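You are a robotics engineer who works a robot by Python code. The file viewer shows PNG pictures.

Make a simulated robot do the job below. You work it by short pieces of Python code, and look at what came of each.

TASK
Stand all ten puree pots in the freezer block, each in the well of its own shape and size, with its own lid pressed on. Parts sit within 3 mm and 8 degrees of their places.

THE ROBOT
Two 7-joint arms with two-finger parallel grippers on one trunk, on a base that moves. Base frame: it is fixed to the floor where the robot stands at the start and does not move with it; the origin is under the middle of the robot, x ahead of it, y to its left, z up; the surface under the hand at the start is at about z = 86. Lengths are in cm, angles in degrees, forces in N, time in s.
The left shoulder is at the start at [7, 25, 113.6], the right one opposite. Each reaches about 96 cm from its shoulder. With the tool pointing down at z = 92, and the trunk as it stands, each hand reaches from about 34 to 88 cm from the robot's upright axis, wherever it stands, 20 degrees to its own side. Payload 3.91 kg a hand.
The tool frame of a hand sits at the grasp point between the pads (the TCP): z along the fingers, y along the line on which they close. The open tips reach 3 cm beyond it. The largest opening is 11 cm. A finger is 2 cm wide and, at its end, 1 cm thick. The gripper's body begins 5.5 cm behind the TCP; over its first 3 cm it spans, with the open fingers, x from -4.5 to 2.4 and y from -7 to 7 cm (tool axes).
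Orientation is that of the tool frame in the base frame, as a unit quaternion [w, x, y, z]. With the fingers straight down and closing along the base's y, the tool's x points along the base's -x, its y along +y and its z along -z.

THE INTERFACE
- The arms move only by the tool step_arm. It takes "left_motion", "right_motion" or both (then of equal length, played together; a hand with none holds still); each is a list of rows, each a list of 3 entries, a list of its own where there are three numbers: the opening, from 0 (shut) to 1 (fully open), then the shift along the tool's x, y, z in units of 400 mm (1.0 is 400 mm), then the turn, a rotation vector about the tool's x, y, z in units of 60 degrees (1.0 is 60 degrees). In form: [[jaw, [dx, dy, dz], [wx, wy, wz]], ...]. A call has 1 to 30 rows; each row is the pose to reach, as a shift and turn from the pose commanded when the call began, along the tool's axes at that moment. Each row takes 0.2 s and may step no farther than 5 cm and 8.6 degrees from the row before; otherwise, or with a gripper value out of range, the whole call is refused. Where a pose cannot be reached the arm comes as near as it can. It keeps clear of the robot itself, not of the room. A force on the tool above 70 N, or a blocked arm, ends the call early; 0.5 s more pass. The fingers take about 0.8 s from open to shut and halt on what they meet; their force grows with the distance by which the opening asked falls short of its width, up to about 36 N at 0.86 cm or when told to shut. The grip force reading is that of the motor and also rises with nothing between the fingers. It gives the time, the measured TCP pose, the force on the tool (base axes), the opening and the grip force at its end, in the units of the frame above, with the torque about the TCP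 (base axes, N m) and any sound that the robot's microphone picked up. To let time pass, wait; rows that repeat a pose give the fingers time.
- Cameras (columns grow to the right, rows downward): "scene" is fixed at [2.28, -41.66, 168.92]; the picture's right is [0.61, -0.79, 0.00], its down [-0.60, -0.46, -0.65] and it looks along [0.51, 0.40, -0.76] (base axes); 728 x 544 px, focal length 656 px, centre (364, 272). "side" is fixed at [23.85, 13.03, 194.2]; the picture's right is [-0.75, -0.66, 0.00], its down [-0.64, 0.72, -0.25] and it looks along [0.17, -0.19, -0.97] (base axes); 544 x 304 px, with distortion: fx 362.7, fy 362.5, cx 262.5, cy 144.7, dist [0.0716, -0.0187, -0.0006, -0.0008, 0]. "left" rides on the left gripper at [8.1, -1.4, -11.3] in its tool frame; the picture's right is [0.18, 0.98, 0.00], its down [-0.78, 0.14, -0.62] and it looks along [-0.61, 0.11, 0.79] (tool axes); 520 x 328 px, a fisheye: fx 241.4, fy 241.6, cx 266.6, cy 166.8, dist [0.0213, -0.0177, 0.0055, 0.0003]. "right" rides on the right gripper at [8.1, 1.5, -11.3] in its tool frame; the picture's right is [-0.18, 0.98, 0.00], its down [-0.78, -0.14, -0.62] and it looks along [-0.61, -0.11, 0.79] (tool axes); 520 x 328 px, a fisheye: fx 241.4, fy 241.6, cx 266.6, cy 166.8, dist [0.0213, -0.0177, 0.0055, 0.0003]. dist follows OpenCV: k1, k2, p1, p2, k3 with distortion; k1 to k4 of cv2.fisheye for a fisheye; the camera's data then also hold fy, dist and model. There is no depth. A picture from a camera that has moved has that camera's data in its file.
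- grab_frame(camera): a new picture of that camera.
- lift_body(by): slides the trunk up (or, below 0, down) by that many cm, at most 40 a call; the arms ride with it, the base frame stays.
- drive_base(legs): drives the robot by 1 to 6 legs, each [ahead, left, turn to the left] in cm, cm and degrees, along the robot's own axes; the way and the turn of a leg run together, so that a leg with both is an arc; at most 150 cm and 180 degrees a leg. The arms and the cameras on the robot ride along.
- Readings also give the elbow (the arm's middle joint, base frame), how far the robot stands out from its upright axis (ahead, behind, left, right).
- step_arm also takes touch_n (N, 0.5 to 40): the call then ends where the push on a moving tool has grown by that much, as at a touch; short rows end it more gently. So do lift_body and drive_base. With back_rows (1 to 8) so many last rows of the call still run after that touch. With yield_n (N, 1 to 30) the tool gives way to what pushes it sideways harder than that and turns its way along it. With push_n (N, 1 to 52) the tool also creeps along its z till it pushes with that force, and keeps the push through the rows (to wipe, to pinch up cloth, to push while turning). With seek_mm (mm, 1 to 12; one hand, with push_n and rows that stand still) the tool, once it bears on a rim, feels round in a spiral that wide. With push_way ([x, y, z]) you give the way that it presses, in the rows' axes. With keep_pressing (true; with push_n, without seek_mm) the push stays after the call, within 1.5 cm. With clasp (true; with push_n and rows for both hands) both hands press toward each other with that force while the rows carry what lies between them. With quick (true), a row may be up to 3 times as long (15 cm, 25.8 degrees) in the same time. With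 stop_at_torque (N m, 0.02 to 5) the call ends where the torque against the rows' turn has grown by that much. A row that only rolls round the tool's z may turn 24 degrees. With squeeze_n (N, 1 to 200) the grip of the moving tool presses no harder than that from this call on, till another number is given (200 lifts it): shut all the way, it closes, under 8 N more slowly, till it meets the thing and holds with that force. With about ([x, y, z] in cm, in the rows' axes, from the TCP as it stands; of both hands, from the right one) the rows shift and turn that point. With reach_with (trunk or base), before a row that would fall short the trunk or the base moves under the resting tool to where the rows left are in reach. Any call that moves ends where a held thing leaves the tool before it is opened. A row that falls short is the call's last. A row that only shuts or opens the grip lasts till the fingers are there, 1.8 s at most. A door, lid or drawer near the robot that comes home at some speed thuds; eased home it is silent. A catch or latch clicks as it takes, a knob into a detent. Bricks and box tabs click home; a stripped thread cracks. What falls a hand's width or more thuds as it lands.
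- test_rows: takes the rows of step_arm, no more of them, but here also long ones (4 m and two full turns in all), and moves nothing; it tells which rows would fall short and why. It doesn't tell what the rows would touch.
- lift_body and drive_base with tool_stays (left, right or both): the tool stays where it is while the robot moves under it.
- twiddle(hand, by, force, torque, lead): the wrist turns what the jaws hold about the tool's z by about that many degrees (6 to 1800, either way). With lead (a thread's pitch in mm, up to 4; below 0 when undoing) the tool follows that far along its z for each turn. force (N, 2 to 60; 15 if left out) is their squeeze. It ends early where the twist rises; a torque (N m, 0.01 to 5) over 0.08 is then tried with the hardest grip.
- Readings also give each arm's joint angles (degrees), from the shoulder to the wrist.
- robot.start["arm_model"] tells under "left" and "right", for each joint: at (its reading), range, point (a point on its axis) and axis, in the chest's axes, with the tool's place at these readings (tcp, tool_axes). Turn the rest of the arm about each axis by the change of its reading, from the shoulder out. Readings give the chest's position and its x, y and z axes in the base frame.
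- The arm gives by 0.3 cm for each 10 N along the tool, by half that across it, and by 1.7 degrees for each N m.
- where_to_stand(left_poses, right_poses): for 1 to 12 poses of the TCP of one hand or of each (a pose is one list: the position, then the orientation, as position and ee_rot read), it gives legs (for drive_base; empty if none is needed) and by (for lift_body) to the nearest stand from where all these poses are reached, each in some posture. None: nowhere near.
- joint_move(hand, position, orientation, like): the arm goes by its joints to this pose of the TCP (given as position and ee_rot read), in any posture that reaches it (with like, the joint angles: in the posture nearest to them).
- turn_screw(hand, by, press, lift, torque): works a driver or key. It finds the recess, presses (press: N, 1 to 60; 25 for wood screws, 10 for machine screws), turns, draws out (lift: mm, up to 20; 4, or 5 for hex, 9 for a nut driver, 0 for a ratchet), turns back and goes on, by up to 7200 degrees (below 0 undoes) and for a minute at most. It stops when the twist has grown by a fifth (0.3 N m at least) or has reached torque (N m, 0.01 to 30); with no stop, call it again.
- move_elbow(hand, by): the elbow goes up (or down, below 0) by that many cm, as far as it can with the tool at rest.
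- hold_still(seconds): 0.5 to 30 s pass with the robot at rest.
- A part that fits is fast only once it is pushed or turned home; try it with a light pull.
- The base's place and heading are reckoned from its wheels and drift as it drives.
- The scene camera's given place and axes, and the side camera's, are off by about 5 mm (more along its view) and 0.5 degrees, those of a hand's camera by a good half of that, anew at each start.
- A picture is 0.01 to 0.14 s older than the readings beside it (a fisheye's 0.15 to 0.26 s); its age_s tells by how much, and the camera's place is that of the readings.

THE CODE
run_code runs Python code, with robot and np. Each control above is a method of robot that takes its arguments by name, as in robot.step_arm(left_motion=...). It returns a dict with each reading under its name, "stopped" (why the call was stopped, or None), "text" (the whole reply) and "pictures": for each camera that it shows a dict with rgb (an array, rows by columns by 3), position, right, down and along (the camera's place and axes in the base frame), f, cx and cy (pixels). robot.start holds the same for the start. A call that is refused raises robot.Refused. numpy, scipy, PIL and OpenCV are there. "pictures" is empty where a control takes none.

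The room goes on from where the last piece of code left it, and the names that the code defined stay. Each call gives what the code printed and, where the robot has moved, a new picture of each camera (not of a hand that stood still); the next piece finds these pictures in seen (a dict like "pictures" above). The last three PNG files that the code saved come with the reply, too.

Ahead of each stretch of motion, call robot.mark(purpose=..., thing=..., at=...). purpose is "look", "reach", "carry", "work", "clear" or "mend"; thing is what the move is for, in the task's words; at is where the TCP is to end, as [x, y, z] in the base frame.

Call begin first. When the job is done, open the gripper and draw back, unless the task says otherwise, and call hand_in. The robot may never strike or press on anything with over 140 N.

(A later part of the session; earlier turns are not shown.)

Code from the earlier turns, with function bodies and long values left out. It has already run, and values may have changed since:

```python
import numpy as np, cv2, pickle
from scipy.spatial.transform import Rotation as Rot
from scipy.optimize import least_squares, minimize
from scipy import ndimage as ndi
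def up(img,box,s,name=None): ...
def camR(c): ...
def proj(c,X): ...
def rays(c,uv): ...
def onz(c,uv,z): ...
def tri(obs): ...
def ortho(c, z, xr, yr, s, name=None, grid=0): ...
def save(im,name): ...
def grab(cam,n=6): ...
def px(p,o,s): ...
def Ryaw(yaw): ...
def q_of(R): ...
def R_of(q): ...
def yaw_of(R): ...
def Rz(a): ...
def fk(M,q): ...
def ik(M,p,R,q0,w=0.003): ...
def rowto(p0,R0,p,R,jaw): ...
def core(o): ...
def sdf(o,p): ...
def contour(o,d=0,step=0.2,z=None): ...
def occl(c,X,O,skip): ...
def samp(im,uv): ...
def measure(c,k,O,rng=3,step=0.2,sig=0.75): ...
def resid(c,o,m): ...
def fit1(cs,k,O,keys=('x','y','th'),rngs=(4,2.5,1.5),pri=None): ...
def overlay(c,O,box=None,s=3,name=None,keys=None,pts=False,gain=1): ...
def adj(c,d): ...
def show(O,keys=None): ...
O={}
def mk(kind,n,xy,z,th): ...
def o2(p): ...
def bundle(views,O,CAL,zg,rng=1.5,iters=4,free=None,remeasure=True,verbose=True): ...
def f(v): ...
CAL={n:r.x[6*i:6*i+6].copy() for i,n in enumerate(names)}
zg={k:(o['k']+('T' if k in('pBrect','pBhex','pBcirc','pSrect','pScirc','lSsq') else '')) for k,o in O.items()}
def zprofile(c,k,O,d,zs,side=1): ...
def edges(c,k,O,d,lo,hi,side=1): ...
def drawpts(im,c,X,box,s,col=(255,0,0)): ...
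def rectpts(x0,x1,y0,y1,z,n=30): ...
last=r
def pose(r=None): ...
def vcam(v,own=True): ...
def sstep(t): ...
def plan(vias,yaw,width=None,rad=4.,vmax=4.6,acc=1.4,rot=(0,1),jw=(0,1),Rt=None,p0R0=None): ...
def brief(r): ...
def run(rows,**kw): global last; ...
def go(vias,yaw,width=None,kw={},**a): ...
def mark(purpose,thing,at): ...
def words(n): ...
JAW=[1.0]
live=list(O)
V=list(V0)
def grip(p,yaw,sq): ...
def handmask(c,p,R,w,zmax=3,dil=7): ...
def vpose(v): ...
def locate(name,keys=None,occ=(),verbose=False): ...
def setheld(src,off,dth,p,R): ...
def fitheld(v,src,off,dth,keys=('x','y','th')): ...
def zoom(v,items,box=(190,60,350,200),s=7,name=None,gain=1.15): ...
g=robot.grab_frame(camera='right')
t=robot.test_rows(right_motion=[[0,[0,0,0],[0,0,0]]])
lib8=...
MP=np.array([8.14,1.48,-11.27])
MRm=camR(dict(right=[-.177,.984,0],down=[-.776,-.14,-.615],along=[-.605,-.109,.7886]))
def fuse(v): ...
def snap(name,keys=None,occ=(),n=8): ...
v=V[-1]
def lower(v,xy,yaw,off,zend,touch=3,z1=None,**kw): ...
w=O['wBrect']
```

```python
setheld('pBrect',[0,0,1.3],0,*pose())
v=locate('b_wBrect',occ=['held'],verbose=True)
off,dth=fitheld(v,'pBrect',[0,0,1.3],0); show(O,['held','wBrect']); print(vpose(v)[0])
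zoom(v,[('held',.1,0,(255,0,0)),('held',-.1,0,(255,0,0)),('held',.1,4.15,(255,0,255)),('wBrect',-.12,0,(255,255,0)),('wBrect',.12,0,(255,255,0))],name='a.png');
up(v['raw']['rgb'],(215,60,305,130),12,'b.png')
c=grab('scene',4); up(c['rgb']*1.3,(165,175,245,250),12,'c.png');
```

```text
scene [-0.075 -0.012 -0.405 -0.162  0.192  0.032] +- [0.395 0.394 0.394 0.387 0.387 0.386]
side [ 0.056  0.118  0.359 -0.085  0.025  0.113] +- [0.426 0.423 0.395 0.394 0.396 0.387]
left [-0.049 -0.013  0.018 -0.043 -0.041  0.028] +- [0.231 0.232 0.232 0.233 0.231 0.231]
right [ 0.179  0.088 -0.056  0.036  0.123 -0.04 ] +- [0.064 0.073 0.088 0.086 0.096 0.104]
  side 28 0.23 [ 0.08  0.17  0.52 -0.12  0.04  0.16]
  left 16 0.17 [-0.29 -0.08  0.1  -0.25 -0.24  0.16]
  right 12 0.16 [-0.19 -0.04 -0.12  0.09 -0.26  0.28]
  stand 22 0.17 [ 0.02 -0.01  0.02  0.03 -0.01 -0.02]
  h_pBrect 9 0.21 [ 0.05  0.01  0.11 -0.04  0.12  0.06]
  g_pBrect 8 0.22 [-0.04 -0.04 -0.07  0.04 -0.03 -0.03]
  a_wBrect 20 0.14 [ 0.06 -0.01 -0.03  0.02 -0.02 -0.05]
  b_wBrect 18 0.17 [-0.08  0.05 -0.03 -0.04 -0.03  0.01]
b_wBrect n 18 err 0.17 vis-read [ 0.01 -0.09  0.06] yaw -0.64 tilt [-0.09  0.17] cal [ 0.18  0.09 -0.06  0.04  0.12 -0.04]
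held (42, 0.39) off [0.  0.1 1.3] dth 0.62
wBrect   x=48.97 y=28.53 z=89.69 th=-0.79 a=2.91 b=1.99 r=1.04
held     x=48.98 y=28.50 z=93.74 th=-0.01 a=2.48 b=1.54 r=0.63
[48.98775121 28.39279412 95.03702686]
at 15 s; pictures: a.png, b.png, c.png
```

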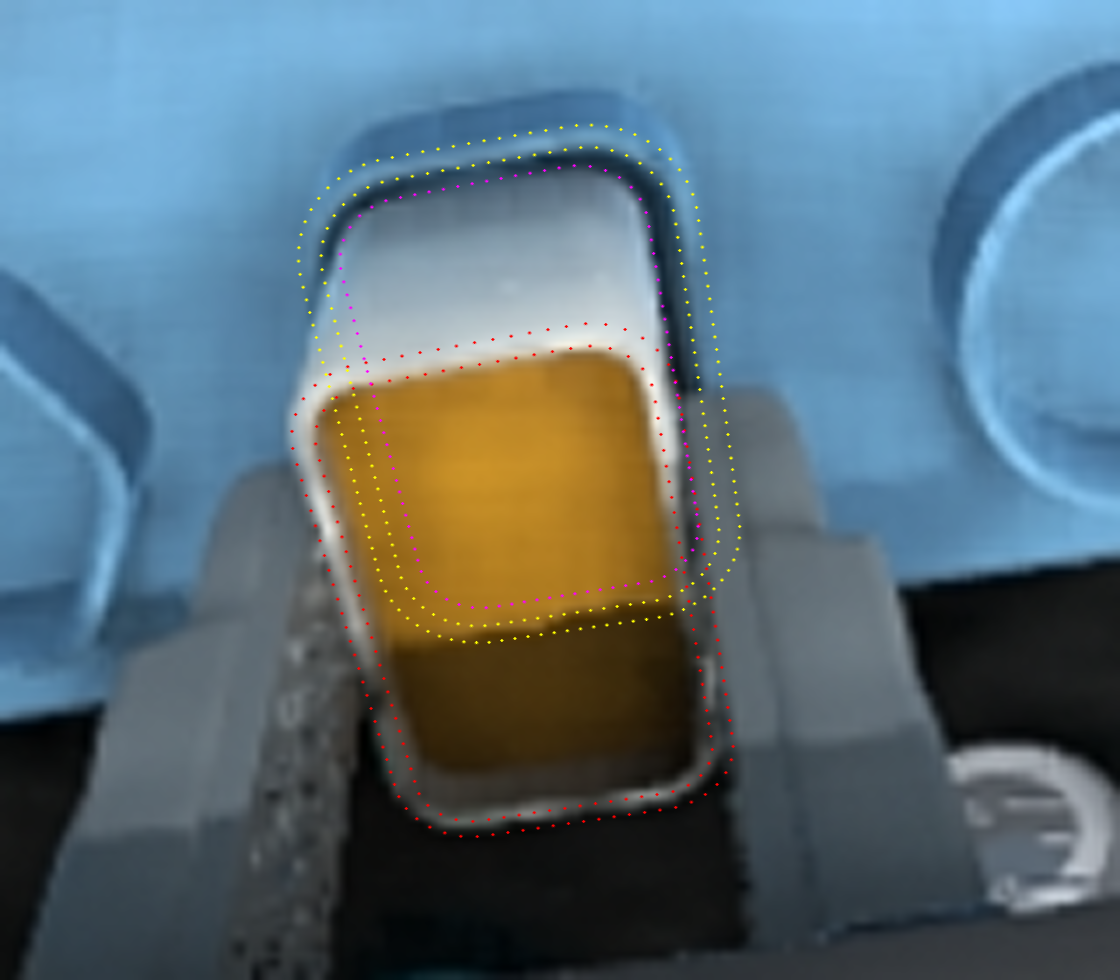

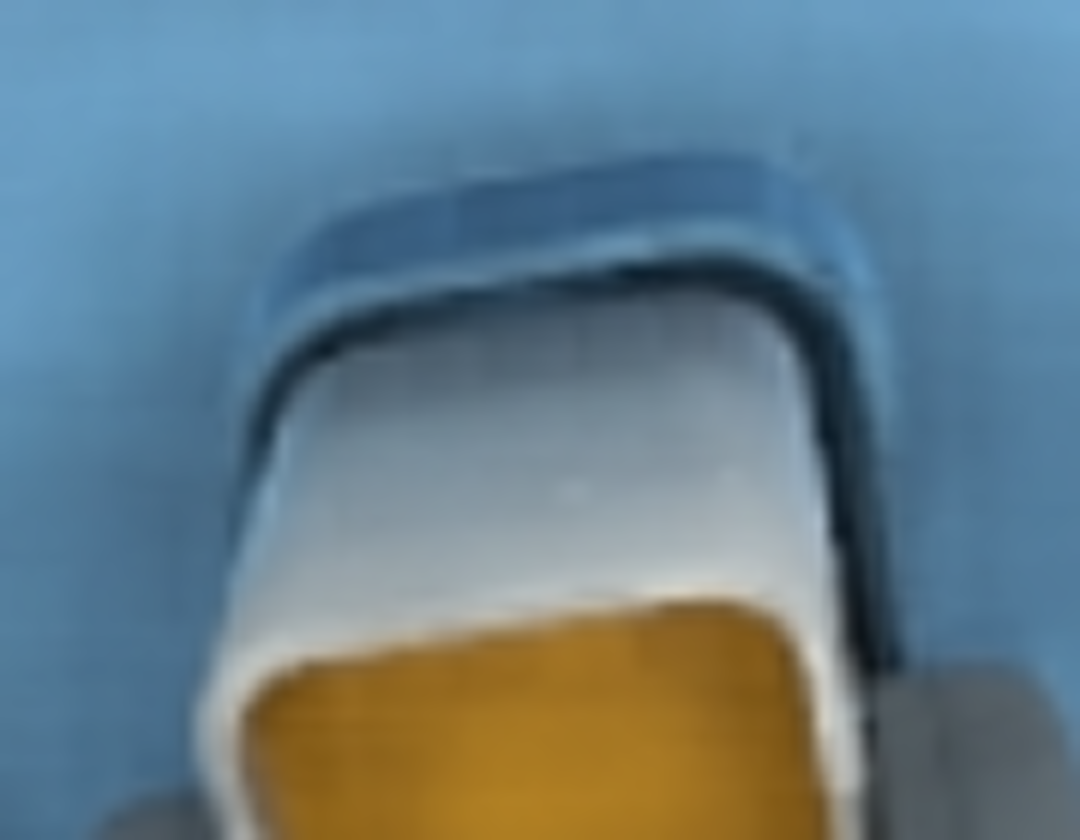

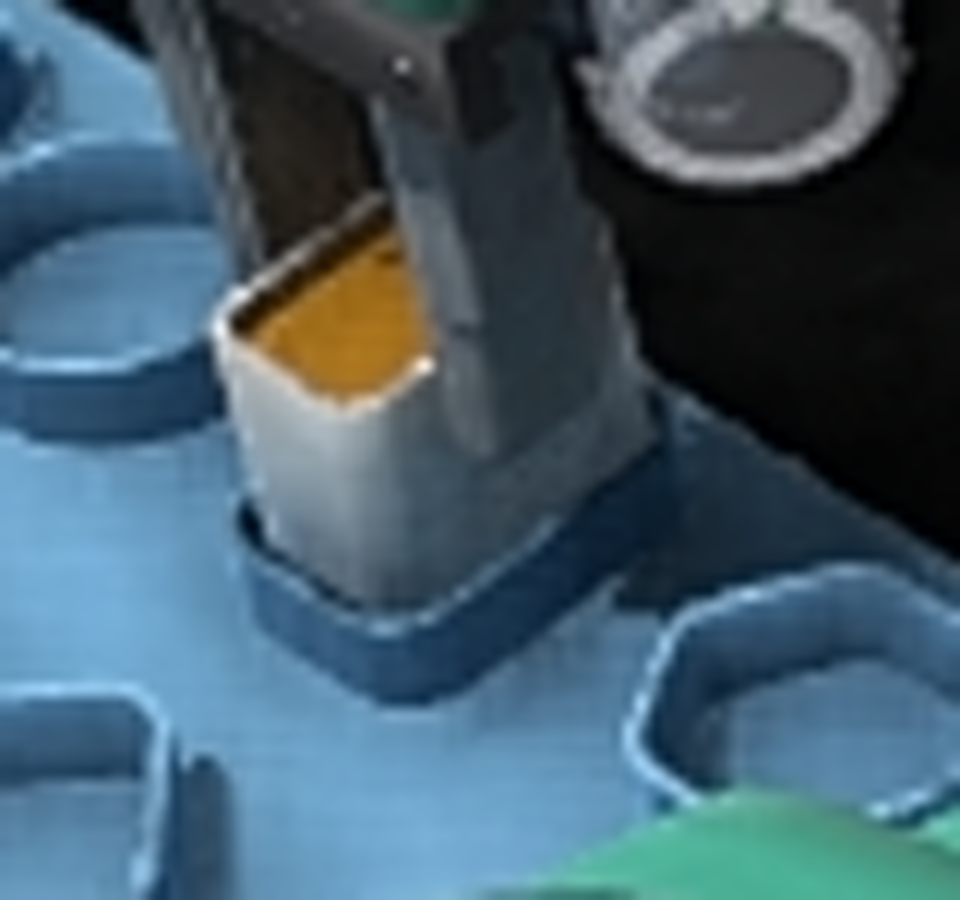

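```python
w=O['wBrect']
lower(v,[w['x'],w['y']],-0.85,[.0,.06],93.2,touch=4,z1=94.85);
```

```text
t 16.6 p [49.04 28.5  93.99] yaw -0.69 tilt [-0.23  0.23] F [-0.3, -0.6, 0.1] T [-0.02, 0.04, -0.01] w 3.27 gf 14.0 q [  69   24  -81   96 -109   92  -82] STOP stopped in row 5 (right hand): the force on the tool changed by as much as was asked; the commanded pose now lies on the row's line, as far along as the tool got ["right joints allow a turn about the tool's z of: [270.0, -90.0]", "stopped in row 5 (right hand): the force on the tool changed by as much as was asked; the commanded pose now lies on the row's line, as far along as the tool got"]
at 17 s; pictures: scene, right, side
```

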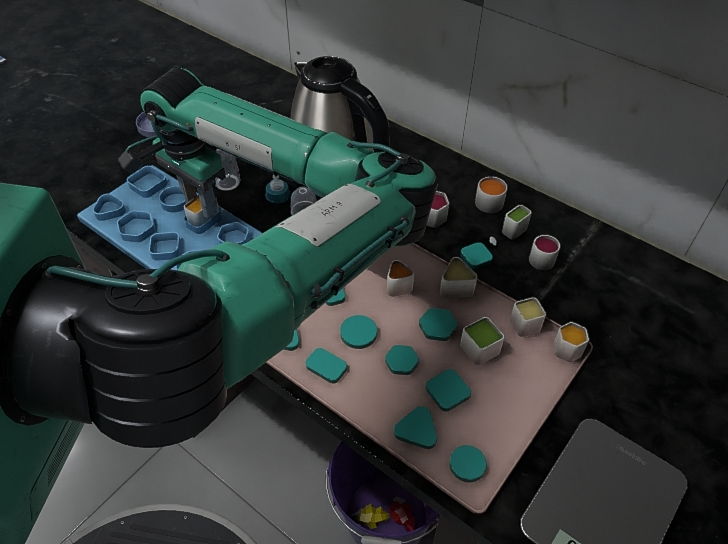

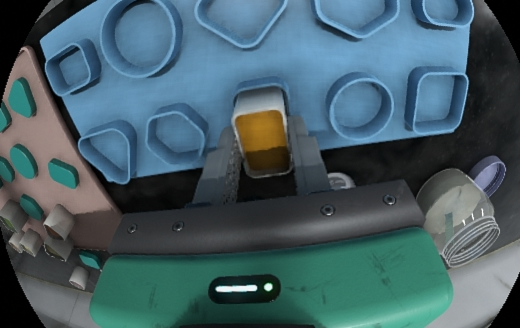

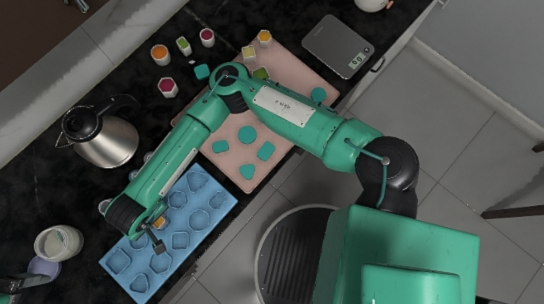

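```python
setheld('pBrect',[0,0,1.3],0,*pose())
v=locate('c_wBrect',occ=['held'])
off,dth=fitheld(v,'pBrect',[0,0,1.3],0); show(O,['held','wBrect']); print(vpose(v)[0])
for vv in (V[4],V[7],V[9]):
    for k in ('wBsq','wScirc','wShex','wBtri','wSrect','wBcirc'):
        print(vv['name'],k,'out',edges(vcam(vv),k,O,.12,.8,3),'in',edges(vcam(vv),k,O,-.12,.8,3,-1))
it=[(k,d,dz,col) for k in('wBsq','wScirc','wShex','wBtri') for d,dz,col in((-.12,0,(255,255,0)),(-.12,1.6,(255,0,0)),(.12,1.6,(255,0,255)))]
a=zoom(v,it,(315,55,480,145),8); b=zoom(v,[],(315,55,480,145),8); save(np.vstack([a,b]),'a.png')
zoom(v,[],(30,0,320,190),5,'b.png');
```

```text
c_wBrect n 19 err 0.18 vis-read [-0.05 -0.09  0.01] yaw -0.67 tilt [-0.22  0.18] cal [ 0.19  0.06 -0.06  0.03  0.09 -0.01]
held (35, 0.3) off [0.03 0.11 1.3 ] dth -0.13
wBrect   x=48.97 y=28.57 z=89.65 th=-0.83 a=2.91 b=2.00 r=1.03
held     x=49.00 y=28.60 z=92.66 th=-0.80 a=2.48 b=1.54 r=0.63
[49.03378501 28.48057938 93.96133908]
stand wBsq out [(1.58, 6.0), (2.28, 4.4)] in [(1.64, 5.7)]
stand wScirc out [(1.56, 6.7)] in [(1.66, 5.6)]
stand wShex out [(1.56, 4.7)] in [(1.76, 5.1)]
stand wBtri out [(2.5, 0.7), (2.88, 1.3)] in [(1.9, 2.9)]
stand wSrect out [(1.26, 1.4), (1.48, 2.2), (1.84, 2.8), (2.06, 2.4), (2.3, 2.5), (2.56, 2.3)] in [(1.8, 4.8)]
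stand wBcirc out [(1.6, 5.3)] in [(1.72, 6.0)]
a_wBrect wBsq out [(1.58, 5.8)] in [(1.74, 5.2)]
a_wBrect wScirc out [(1.6, 3.1)] in [(1.8, 3.6)]
a_wBrect wShex out [(1.56, 2.9)] in [(1.04, 0.9), (1.12, 0.9), (1.8, 2.5)]
a_wBrect wBtri out [(1.56, 5.5)] in [(1.72, 4.3)]
a_wBrect wSrect out [(1.56, 6.1), (2.68, 3.5)] in [(1.72, 4.7)]
a_wBrect wBcirc out [(1.62, 2.5)] in [(1.78, 3.5)]
c_wBrect wBsq out [(1.58, 7.0)] in [(1.72, 7.0)]
c_wBrect wScirc out [(1.54, 4.7)] in [(1.78, 4.6)]
c_wBrect wShex out [(1.6, 3.1)] in [(0.96, 1.3), (1.78, 3.0)]
c_wBrect wBtri out [(1.56, 5.6)] in [(1.72, 5.5)]
c_wBrect wSrect out [(1.56, 6.3), (2.4, 3.9), (2.62, 2.8)] in [(1.72, 5.0)]
c_wBrect wBcirc out [(1.56, 3.5)] in [(1.76, 4.1)]
at 17 s; pictures: a.png, b.png
```

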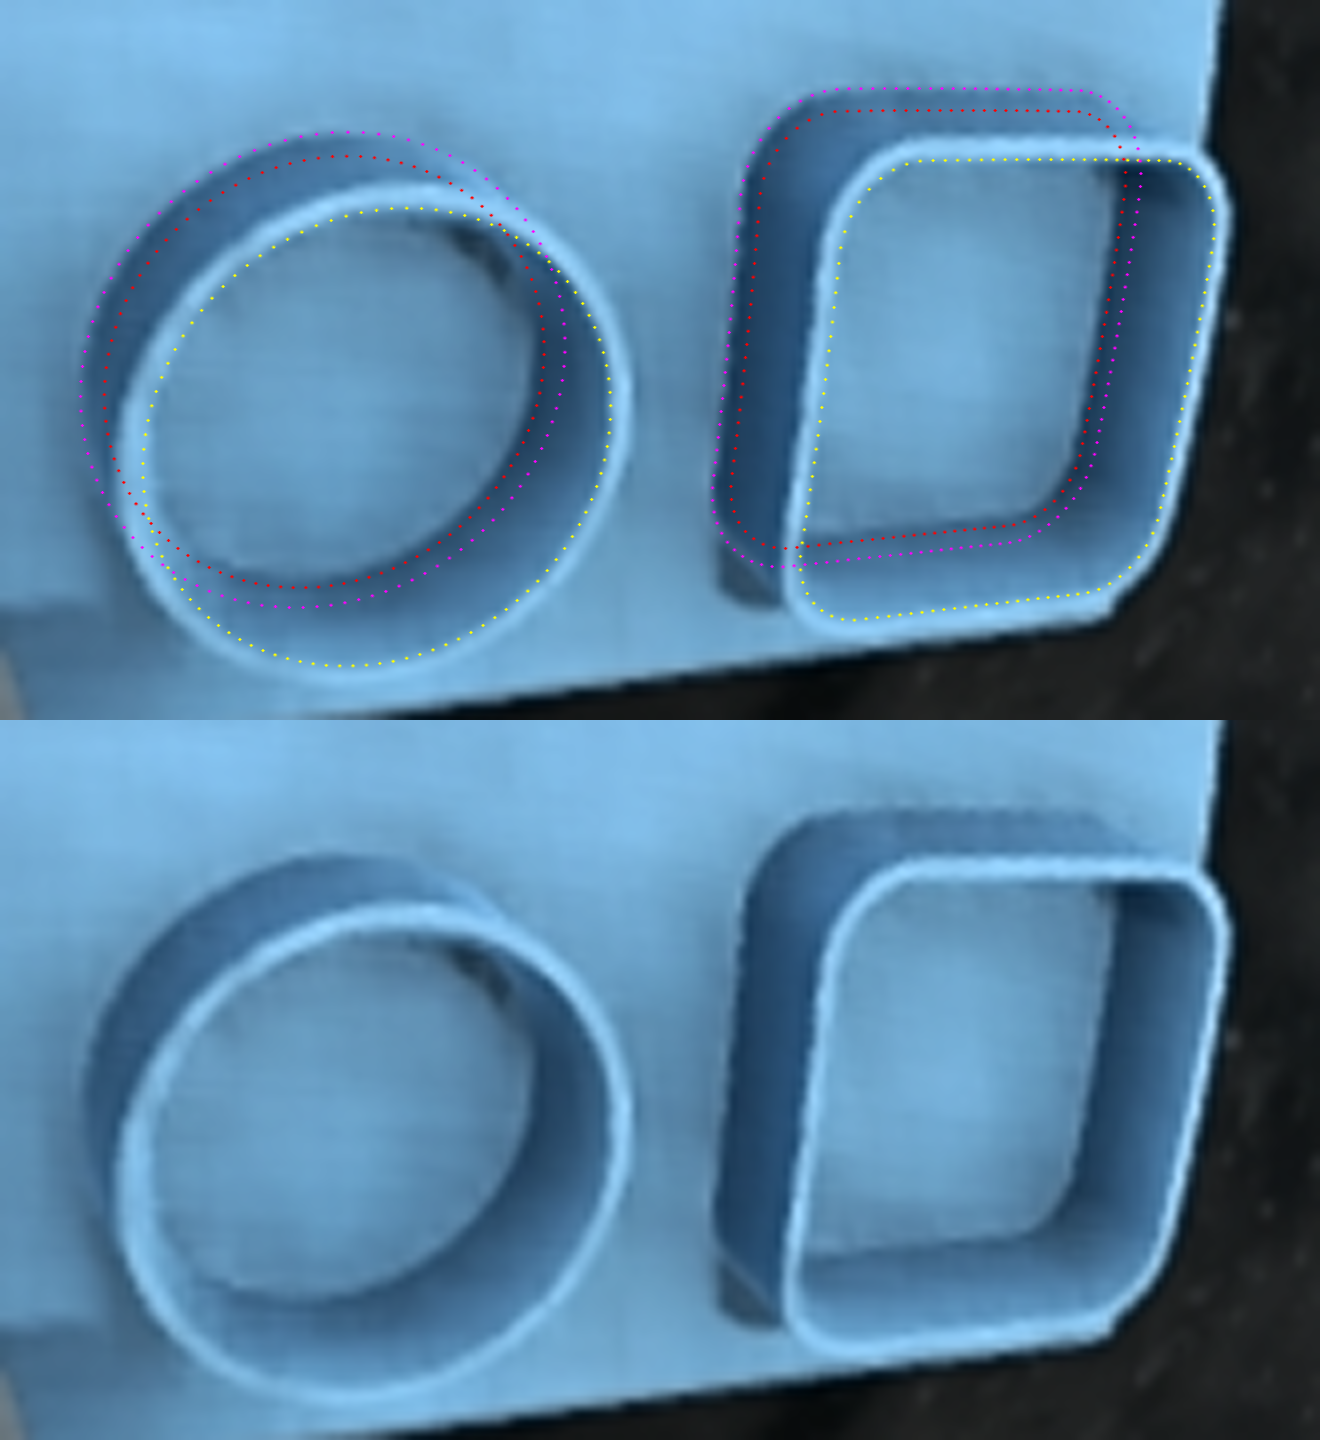

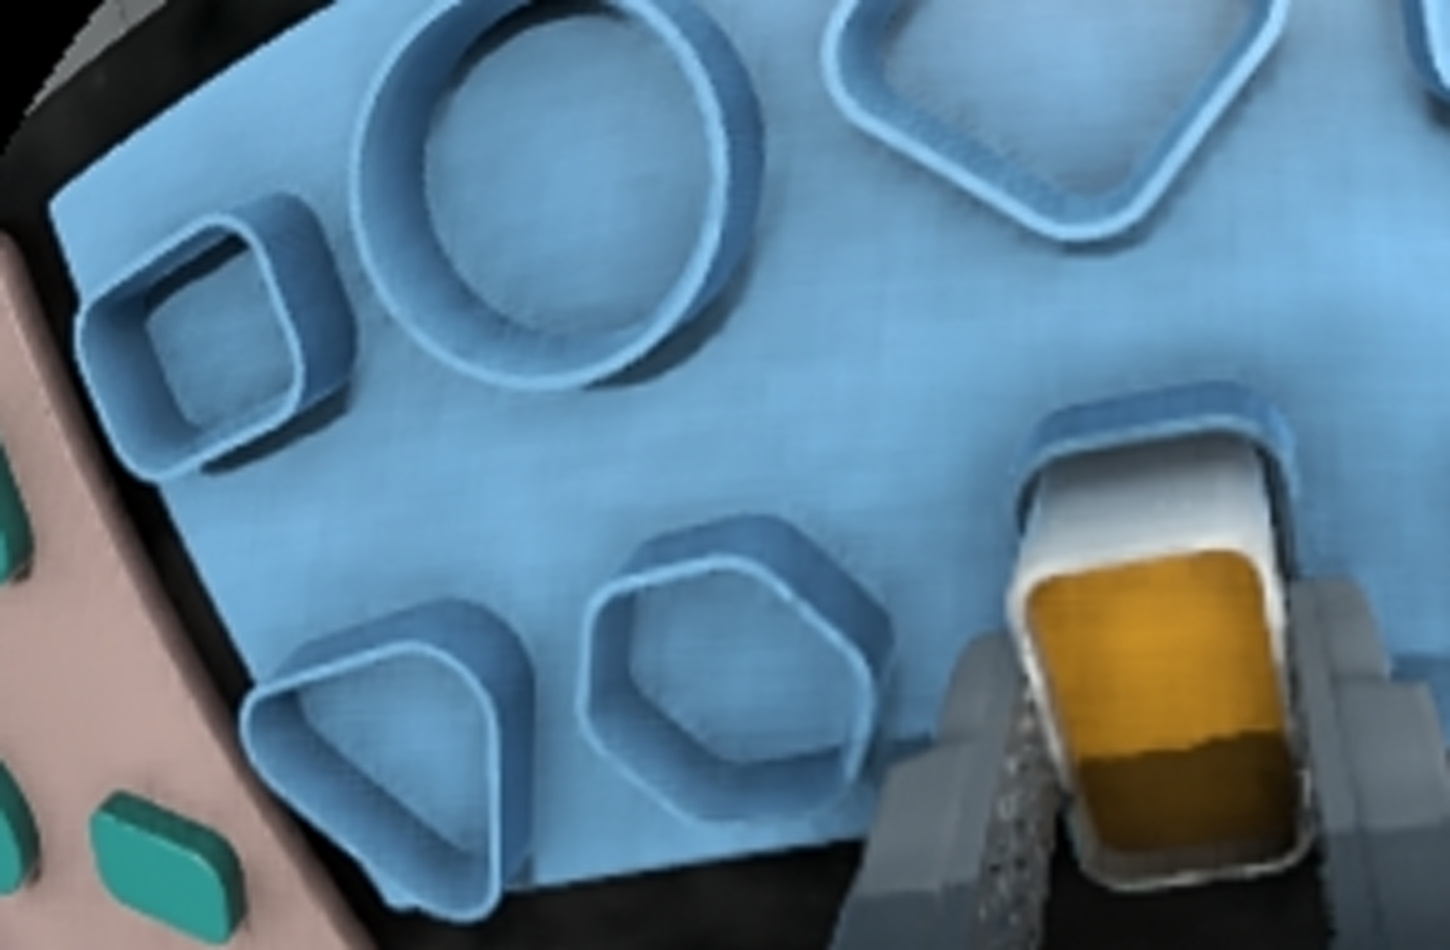

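```python
def zrow(d,j=None): return [JAW[0] if j is None else j,[0,0,d/40],[0,0,0]]
run([zrow(.2),zrow(.4),zrow(.4),zrow(.4)]);
```

```text
t 17.5 p [49.03 28.5  93.98] yaw -0.57 tilt [-0.11  0.23] F [-0.4, 0.3, 9.4] T [-0.11, 0.02, 0.0] w 3.27 gf 14.1 q [  69   24  -81   96 -109   92  -82]   ["right joints allow a turn about the tool's z of: [270.0, -90.0]"]
at 18 s; pictures: scene, side
```

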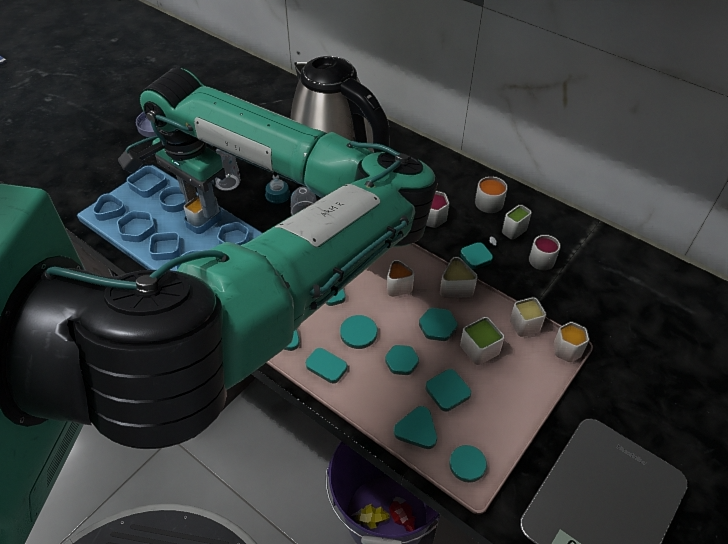

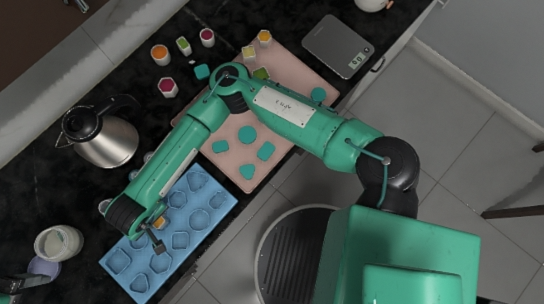

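```python
def fixedcam(name,n=6):
    c=grab(name,n); vv=V[0] if name=='scene' else V[1]
    return adj(c,CAL[name]+vv['d'])
cs=fixedcam('scene'); box=(175,185,225,235); s=20
im=up(cs['rgb']*1.3,box,s).copy()
drawpts(im,cs,contour(O['held'],0,.15)[0],box,s); drawpts(im,cs,contour(O['wBrect'],0,.15)[0],box,s,(255,255,0))
p,R_=vpose(v)
drawpts(im,cs,p+rectpts(-1,1,-v['w']/2,-(v['w']/2+1),3,8)@R_.T,box,s,(0,255,0))
save(im,'a.png')
for vv in V[:6]:
    print(vv['name'],[(k,edges(vcam(vv),k,O,.1,3,6)) for k in ('pBrect','pStri','pBsq','pBhex')])
show(O,[k for k in O if k[0] in 'pl'])
```

```text
scene [('pBrect', [(3.18, 1.4), (4.22, 2.1)]), ('pStri', [(4.16, 2.6), (4.84, 1.4)]), ('pBsq', [(4.18, 3.4)]), ('pBhex', [(4.14, 3.2)])]
side [('pBrect', [(3.44, 0.7), (3.84, 1.1), (4.04, 1.1), (4.18, 1.0), (4.5, 1.0), (4.72, 1.0), (5.06, 1.0)]), ('pStri', [(3.16, 0.2), (3.42, 0.3), (3.54, 0.3), (3.82, 0.3), (4.08, 0.3), (5.24, 0.2)]), ('pBsq', [(3.16, 0.2), (3.52, 0.3), (3.66, 0.3), (4.46, 0.1), (4.62, 0.1), (4.82, 0.2), (5.2, 0.2), (5.62, 0.1)]), ('pBhex', [(3.76, 2.1), (4.0, 2.0), (4.34, 1.8)])]
left [('pBrect', [(3.16, 0.7), (3.62, 0.8), (4.0, 0.8), (4.26, 0.8), (5.0, 1.0)]), ('pStri', [(3.14, 0.2), (3.64, 0.3), (3.9, 0.3), (4.16, 0.4), (4.6, 0.2), (5.24, 0.2), (5.8, 0.2)]), ('pBsq', [(3.16, 0.5), (4.12, 1.0), (4.58, 0.4), (5.22, 0.5), (5.52, 0.5), (5.8, 0.4)]), ('pBhex', [(3.78, 1.9), (4.28, 2.5)])]
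right [('pBrect', [(5.16, 6.6), (5.9, 2.6)]), ('pStri', [(4.16, 4.3)]), ('pBsq', [(4.18, 0.8), (5.44, 1.3)]), ('pBhex', [(3.22, 1.3), (3.72, 0.9), (4.3, 2.1)])]
stand [('pBrect', [(3.1, 0.7), (3.28, 0.7), (4.1, 1.8)]), ('pStri', [(3.44, 0.6), (3.94, 1.0), (4.2, 0.5)]), ('pBsq', [(4.16, 1.3)]), ('pBhex', [(4.06, 3.7)])]
h_pBrect [('pBrect', [(4.18, 4.7)]), ('pStri', [(3.1, 0.9), (3.86, 0.3)]), ('pBsq', [(3.1, 0.5), (3.94, 0.6), (4.9, 1.3), (5.4, 0.7)]), ('pBhex', [(3.2, 0.3), (3.6, 0.4), (4.02, 0.8), (4.24, 0.7), (4.74, 0.4), (5.16, 0.9), (5.36, 0.3)])]
lSrect   x=50.96 y=1.55 z=87.41 th=56.07 a=2.39 b=1.67 r=1.05
lBcirc   x=47.31 y=-6.59 z=87.41 th=0.00 a=2.81 r=0.42
lShex    x=47.21 y=-14.76 z=87.41 th=31.37 a=2.26 r=1.12
lBsq     x=47.06 y=-22.93 z=87.41 th=-20.69 a=2.59 r=1.04
lBhex    x=55.90 y=-15.49 z=87.41 th=29.19 a=2.68 r=1.12
lStri    x=39.76 y=1.70 z=87.41 th=-38.00 a=1.93 r=1.31
lBrect   x=39.64 y=-6.48 z=87.41 th=93.96 a=2.85 b=1.88 r=1.03
lBtri    x=39.39 y=-22.80 z=87.41 th=-42.55 a=2.24 r=1.24
lScirc   x=39.30 y=-30.98 z=87.41 th=0.00 a=2.37 r=0.42
lSsq     x=72.06 y=-12.74 z=87.07 th=-27.18 a=2.23 r=1.11
pBrect   x=60.10 y=9.78 z=90.42 th=-51.53 a=2.48 b=1.54 r=0.63
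pBhex    x=75.42 y=-1.54 z=90.43 th=17.81 a=2.33 r=0.98
pBcirc   x=84.77 y=-7.85 z=90.43 th=0.00 a=2.48 r=0.00
pSrect   x=81.48 y=-14.86 z=90.43 th=-11.23 a=2.04 b=1.31 r=0.73
pStri    x=58.33 y=-6.26 z=90.85 th=-6.36 a=1.56 r=0.91
pBtri    x=63.90 y=-13.71 z=90.85 th=-19.29 a=1.93 r=0.94
pBsq     x=56.09 y=-22.86 z=90.85 th=-22.17 a=2.22 r=0.69
pSsq     x=64.11 y=-26.17 z=90.85 th=54.95 a=1.84 r=0.71
pShex    x=63.91 y=-33.44 z=90.85 th=6.94 a=1.91 r=0.78
pScirc   x=77.98 y=-21.98 z=90.43 th=0.00 a=2.00 r=0.00
at 18 s; pictures: a.png
```

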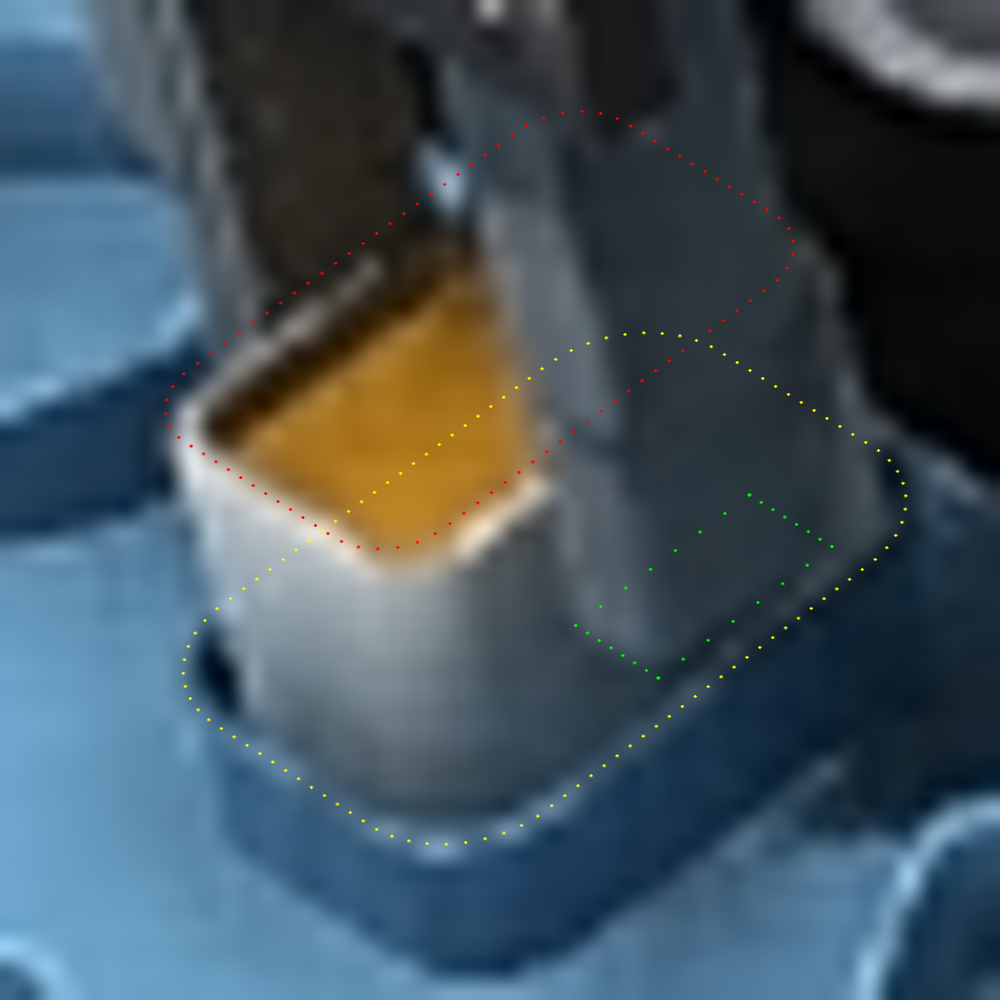

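```python
lib9=r'''
def release_go(wopen,unload,zup,target,yaw,width,vias=(),rot=(.25,.95),jw=(.3,.8),rad=None):
    p0,R0=pose(); j=wopen/11
    pre=([[JAW[0],[0,0,-unload/40],[0,0,0]]] if unload>.12 else [])
    if not pre: unload=0
    pre.append([j,[0,0,-unload/40],[0,0,0]])
    j0=JAW[0]; JAW[0]=j
    pts=[[p0[0],p0[1],zup]]+list(vias)+[[target[0],target[1],max(zup-1,target[2]+1.5)],target]
    rows,Q=plan(pts,yaw,width,rad=rad or [(1.5,5)]+[(8,8)]*len(vias)+[(6,2)],rot=rot,jw=jw); JAW[0]=j0
    for r in rows: r[1][2]-=unload/40
    rows=pre+rows
    t=robot.test_rows(right_motion=rows)['text']; assert 'every row is in reach' in t,t
    return run(rows)
def gripwidth(o,d):
    if o['s']=='tri': return o['a']+2*(o['a']-o['r'])+o['r']+2*d
    return 2*(o['b'] if o['s']=='rect' else o['a'])+2*d
def gripyaw(o,near):
    if o['s']=='circ': return near
    per={'tri':60,'hex':60,'sq':90,'rect':180}[o['s']]; y0=o['th']-(0 if o['s']=='rect' else 90)
    return y0+per*round((near-y0)/per)
def gripxy(o,yaw):
    c=np.array([o['x'],o['y']])
    if o['s']!='tri': return c
    e=Ryaw(yaw)[:2,1]; s=(contour(o,0,.03)[0][:,:2]-c)@e
    return c+e*(s.max()+s.min())/2
def seated(n):
    w=O['w'+n]; O['s'+n]=dict(O['p'+n],x=w['x'],y=w['y'],th=w['th'],z=w['z']+2.6); zg['s'+n]='s'+n; live.append('s'+n)
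def hover_pot(n,near,wopen,unload,vias=(),**a):
    o=O['p'+n]; yaw=gripyaw(o,near); xy=gripxy(o,yaw)
    mark('reach',words(n)+' puree pot',[*xy,o['z']+1.3])
    release_go(wopen,unload,97.8,[*xy,o['z']+4.5],yaw,gripwidth(o,.1)+1.8,vias,**a)
    v=locate('h_p'+n); show(O,['p'+n]); overlay(vcam(v),O,(130,20,400,210),4,'a.png',keys=live); return v
'''
open('lib.py','a').write(lib9); exec(lib9)
seated('Brect')
v=hover_pot('Stri',-36,4.3,.35)
```

```text
t 21.7 p [58.39 -6.11 95.27] yaw -36.36 tilt [ 0.11 -0.04] F [-0.3, -0.3, 1.1] T [-0.03, -0.01, -0.03] w 5.64 gf 0.0 q [  61   72  -73  113 -102   83  -76]   ["right joints allow a turn about the tool's z of: [250.0, -90.0]"]
h_pStri n 10 err 0.19 vis-read [ 0.04 -0.02  0.06] yaw -36.41 tilt [ 0.17 -0.01] cal [ 0.21  0.06 -0.05  0.03  0.08  0.04]
pStri    x=58.31 y=-6.26 z=90.81 th=-6.70 a=1.55 r=0.90
at 22 s; pictures: scene, right, side, a.png
```

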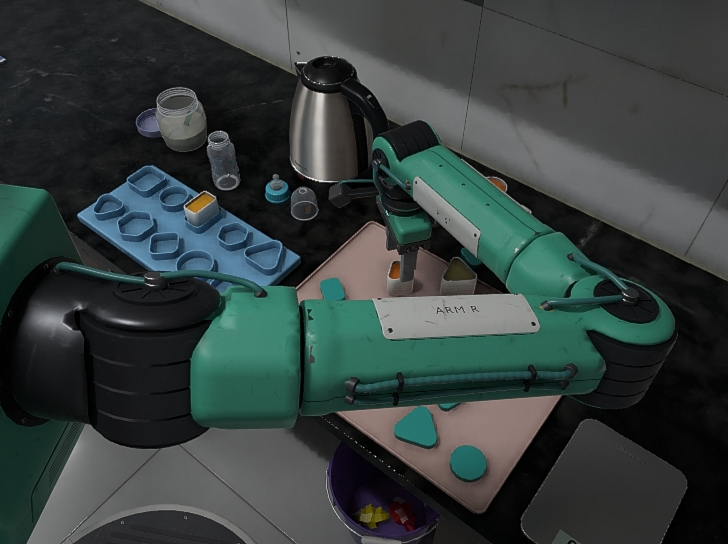

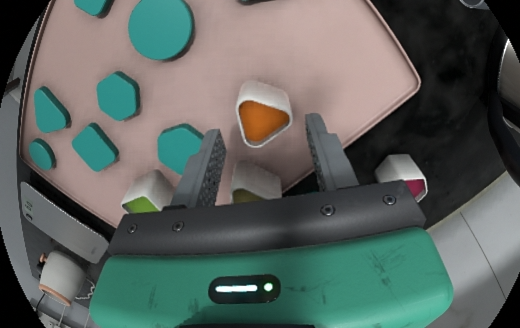

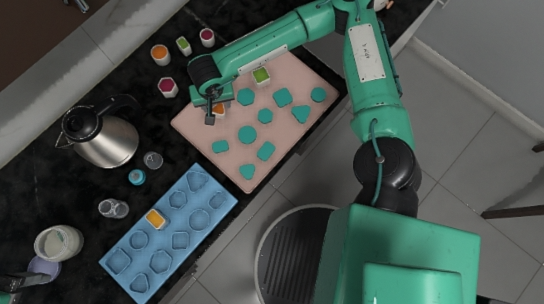

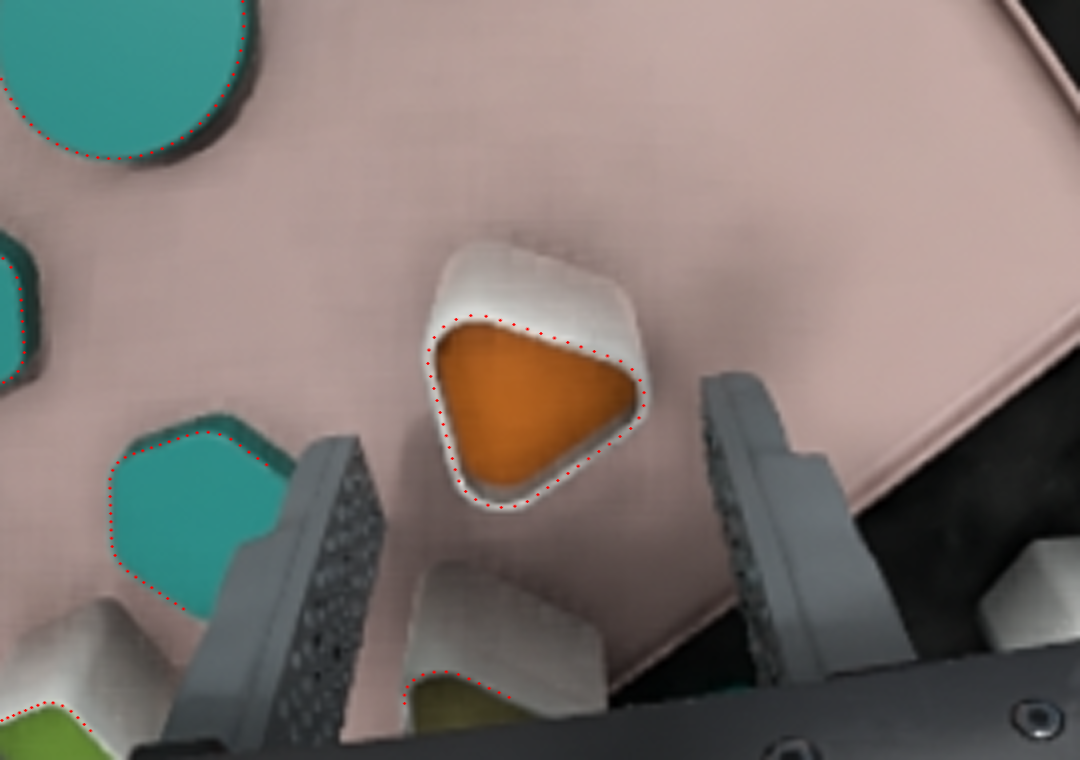

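```python
cs=fixedcam('scene'); cd=fixedcam('side'); T={'sBrect':dict(O['sBrect'])}
print(fit1([cs,cd],'sBrect',T,keys=('x','y','z','th'),rngs=(2,1.5,1.5))); show(T); show(O,['wBrect'])
lib10=r'''
def fitfoot(v,k='held',d=.1,dz=4.2,keys=('x','y')):
    c=vcam(v); o=dict(O[k]); o['z']-=dz; o['a']+=d; o['b']+=d; o['r']+=d; p,R=vpose(v); msk=handmask(c,p,R,v['w'],3,5)
    for rng in(3,2,1.5):
        X,N=contour(o,0,.1); e=c['position']-X; ok=(e*N).sum(1)>-.15; uv=proj(c,X); ok&=msk[uv[:,1].round().astype(int),uv[:,0].round().astype(int)]==0
        X,N,uv=X[ok],N[ok],uv[ok]; n=proj(c,X+N*.01)-uv; g=np.linalg.norm(n,axis=1)/.01; n/=g[:,None]*.01
        s=np.arange(-rng-2,rng+2.01,.125); pr=samp(c['rgb'],uv[:,None]+n[:,None]*s[None,:,None])[...,0]
        G=-ndi.gaussian_filter1d(pr,5,axis=1,order=1)[:,16:-16]; j=G.argmax(1); ok=(G.max(1)>1)&(j>0)&(j<G.shape[1]-1)
        m=dict(uv=(uv+n*s[16:-16][j][:,None])[ok],g=g[ok]); v0=np.array([O[k][a] for a in keys])
        r=least_squares(lambda u:np.r_[resid(c,dict(o,**dict(zip(keys,u))),m),(u-v0)*2],[o[a] for a in keys],loss='cauchy',f_scale=.4); o.update(zip(keys,r.x))
    off=R.T@(np.array([o['x'],o['y'],o['z']])-p); print('foot',ok.sum(),round(1.48*np.median(abs(r.fun)),2),off.round(2)); return off
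def grip(p,yaw,sq,v):
    rows,Q=plan([p],yaw,acc=1.0,p0R0=vpose(v)); rows.append(list(rows[-1])); rows.append([0.0]+rows[-1][1:])
    return run(rows,squeeze_n=sq)
HOLD={}
def pick_pot(n,v):
    o=O['p'+n]; yaw=gripyaw(o,yaw_of(v['R'])); xy=gripxy(o,yaw)-.04*Ryaw(yaw)[:2,1]
    grip([*xy,o['z']+1.35],yaw,15,v); print('expected width %.2f'%gripwidth(o,.1))
    assert abs(last['right_grip_width']-gripwidth(o,.1))<.3 and not last['stopped']
    live.remove('p'+n); O['held']=dict(o); g=locate('g_p'+n,occ=['held']); p,R=vpose(g)
    off=R.T@(np.array([o['x'],o['y'],o['z']])-p); HOLD.update(n=n,off=off,dth=o['th']-yaw,g=g); print('off by map',off.round(2))
def placeyaw(w,near):
    if w['s']=='circ': return near
    per={'tri':120,'hex':60,'sq':90,'rect':180}[w['s']]; y0=w['th']-HOLD['dth']
    return y0+per*round((near-y0)/per)
def carry_pot(n,near,vias=(),rot=(.2,.95)):
    w=O['w'+n]; yaw=placeyaw(w,near); off=HOLD['off']; t=np.array([w['x'],w['y'],0])-Ryaw(yaw)@np.r_[off[:2],0]; p,_=pose()
    mark('carry',words(n)+' puree pot',[t[0],t[1],93.7])
    go([[p[0],p[1],99.9]]+list(vias)+[[t[0],t[1],99.9],[t[0],t[1],96.5]],yaw,rad=[(3,3)]+[(8,8)]*len(vias)+[(3,2.5)],rot=rot)
    setheld('p'+n,off,HOLD['dth'],*pose()); v=locate('a_w'+n,occ=['held'])
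    off[2]=vpose(HOLD['g'])[0][2]-O['p'+n]['z']
    HOLD['rim'],HOLD['dth2']=fitheld(v,'p'+n,off,HOLD['dth']); HOLD['foot']=fitfoot(v); show(O,['held','w'+n]+[k for k in O if k[0]=='s'])
    zoom(v,[('held',.1,0,(255,0,0)),('held',-.1,0,(255,0,0)),('held',.1,4.2,(255,0,255)),('w'+n,-.12,0,(255,255,0))],s=5,name='a.png'); return v
'''
open('lib.py','a').write(lib10); exec(lib10)
pick_pot('Stri',v)
v=carry_pot('Stri',-30)
```

```text
(140, 0.18)
sBrect   x=49.07 y=28.47 z=92.49 th=-0.63 a=2.48 b=1.54 r=0.63
wBrect   x=48.99 y=28.59 z=89.64 th=-0.88 a=2.91 b=2.00 r=1.04
t 24.1 p [58.39 -6.09 92.07] yaw -36.98 tilt [-0.15 -0.07] F [0.4, 0.6, 0.7] T [0.06, -0.02, -0.04] w 3.99 gf 13.9 q [  58   71  -75  111 -105   80  -76]   ["right joints allow a turn about the tool's z of: [250.0, -90.0]"]
expected width 3.96
g_pStri n 6 err 0.19 vis-read [-0.01 -0.    0.03] yaw -36.94 tilt [-0.18 -0.07] cal [ 0.2   0.06 -0.05  0.04  0.08  0.03]
off by map [-0.13 -0.21  1.32]
t 29.0 p [40.73 43.75 96.58] yaw -31.32 tilt [0.14 0.08] F [0.4, 0.3, -0.5] T [-0.04, 0.01, 0.0] w 3.99 gf 14.0 q [  73    0  -82   78 -109   94  -45]   ["right joints allow a turn about the tool's z of: [230.0, -120.0]"]
a_wStri n 8 err 0.19 vis-read [ 0.01  0.03 -0.06] yaw -31.26 tilt [0.18 0.13] cal [ 0.2   0.04 -0.05  0.04  0.11  0.02]
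held (45, 0.34) off [-0.17 -0.26  1.33] dth 0.50
foot 46 0.18 [-0.16 -0.31  5.53]
wStri    x=40.68 y=43.49 z=89.63 th=-1.06 a=2.01 r=1.33
held     x=40.71 y=43.50 z=95.24 th=-0.77 a=1.55 r=0.90
sBrect   x=48.97 y=28.57 z=92.25 th=-0.83 a=2.48 b=1.54 r=0.63
at 29 s; pictures: scene, right, side, a.png
```

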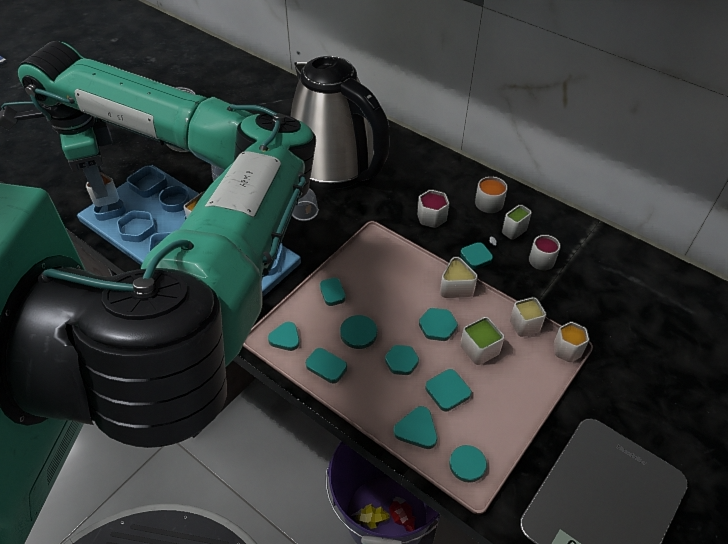

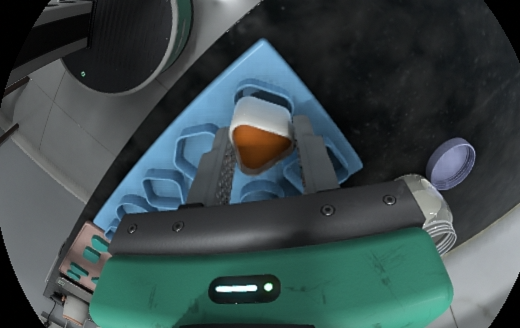

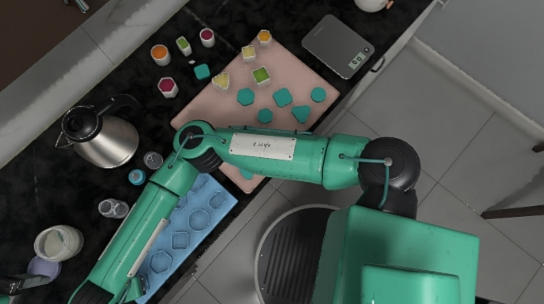

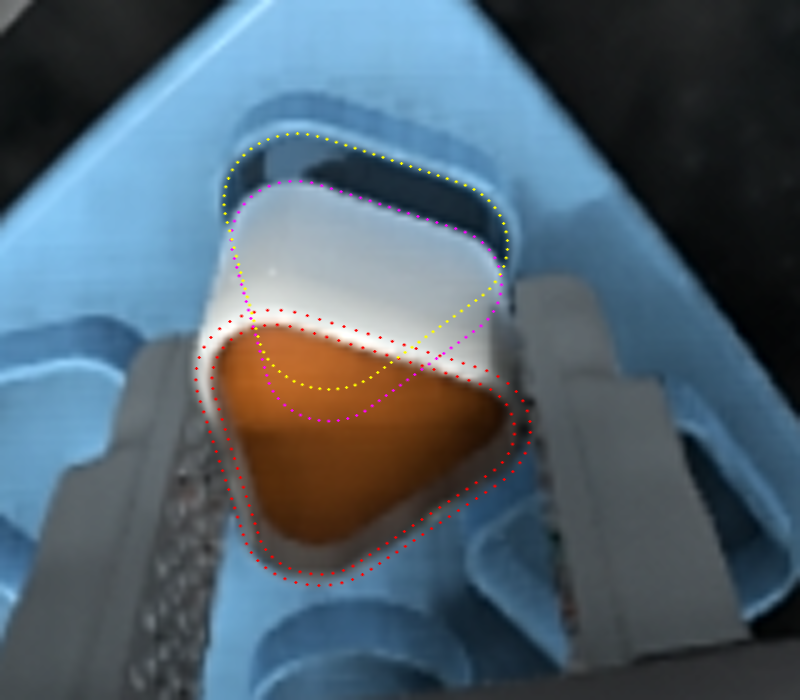

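```python
w=O['wStri']
lower(v,[w['x'],w['y']],-31.2,HOLD['foot'],93.1,touch=4);
setheld('pStri',HOLD['rim'],HOLD['dth'],*pose()); v=locate('c_wStri',occ=['held']); print(vpose(v)[0],'foot z rel. well rim',vpose(v)[0][2]-HOLD['foot'][2]-w['z'])
fitheld(v,'pStri',HOLD['rim'],HOLD['dth']); show(O,['held','wStri'])
```

```text
t 31.2 p [40.69 43.85 93.88] yaw -30.85 tilt [-0.14 -0.08] F [0.4, -0.4, 0.2] T [0.0, -0.01, -0.03] w 3.99 gf 13.9 q [  70    0  -83   77 -111   92  -47] STOP stopped in row 8 (right hand): the force on the tool changed by as much as was asked; the commanded pose now lies on the row's line, as far along as the tool got ["right joints allow a turn about the tool's z of: [240.0, -120.0]", "stopped in row 8 (right hand): the force on the tool changed by as much as was asked; the commanded pose now lies on the row's line, as far along as the tool got"]
c_wStri n 7 err 0.19 vis-read [ 0.05 -0.04  0.02] yaw -30.89 tilt [-0.02 -0.15] cal [ 0.21  0.04 -0.06  0.03  0.13  0.01]
[40.71560728 43.83079794 93.81444413] foot z rel. well rim -1.3352916158109025
held (47, 0.24) off [-0.17 -0.24  1.33] dth 0.46
wStri    x=40.65 y=43.52 z=89.62 th=-0.96 a=2.02 r=1.36
held     x=40.73 y=43.53 z=92.48 th=-0.43 a=1.55 r=0.90
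at 31 s; pictures: scene, right, side
```

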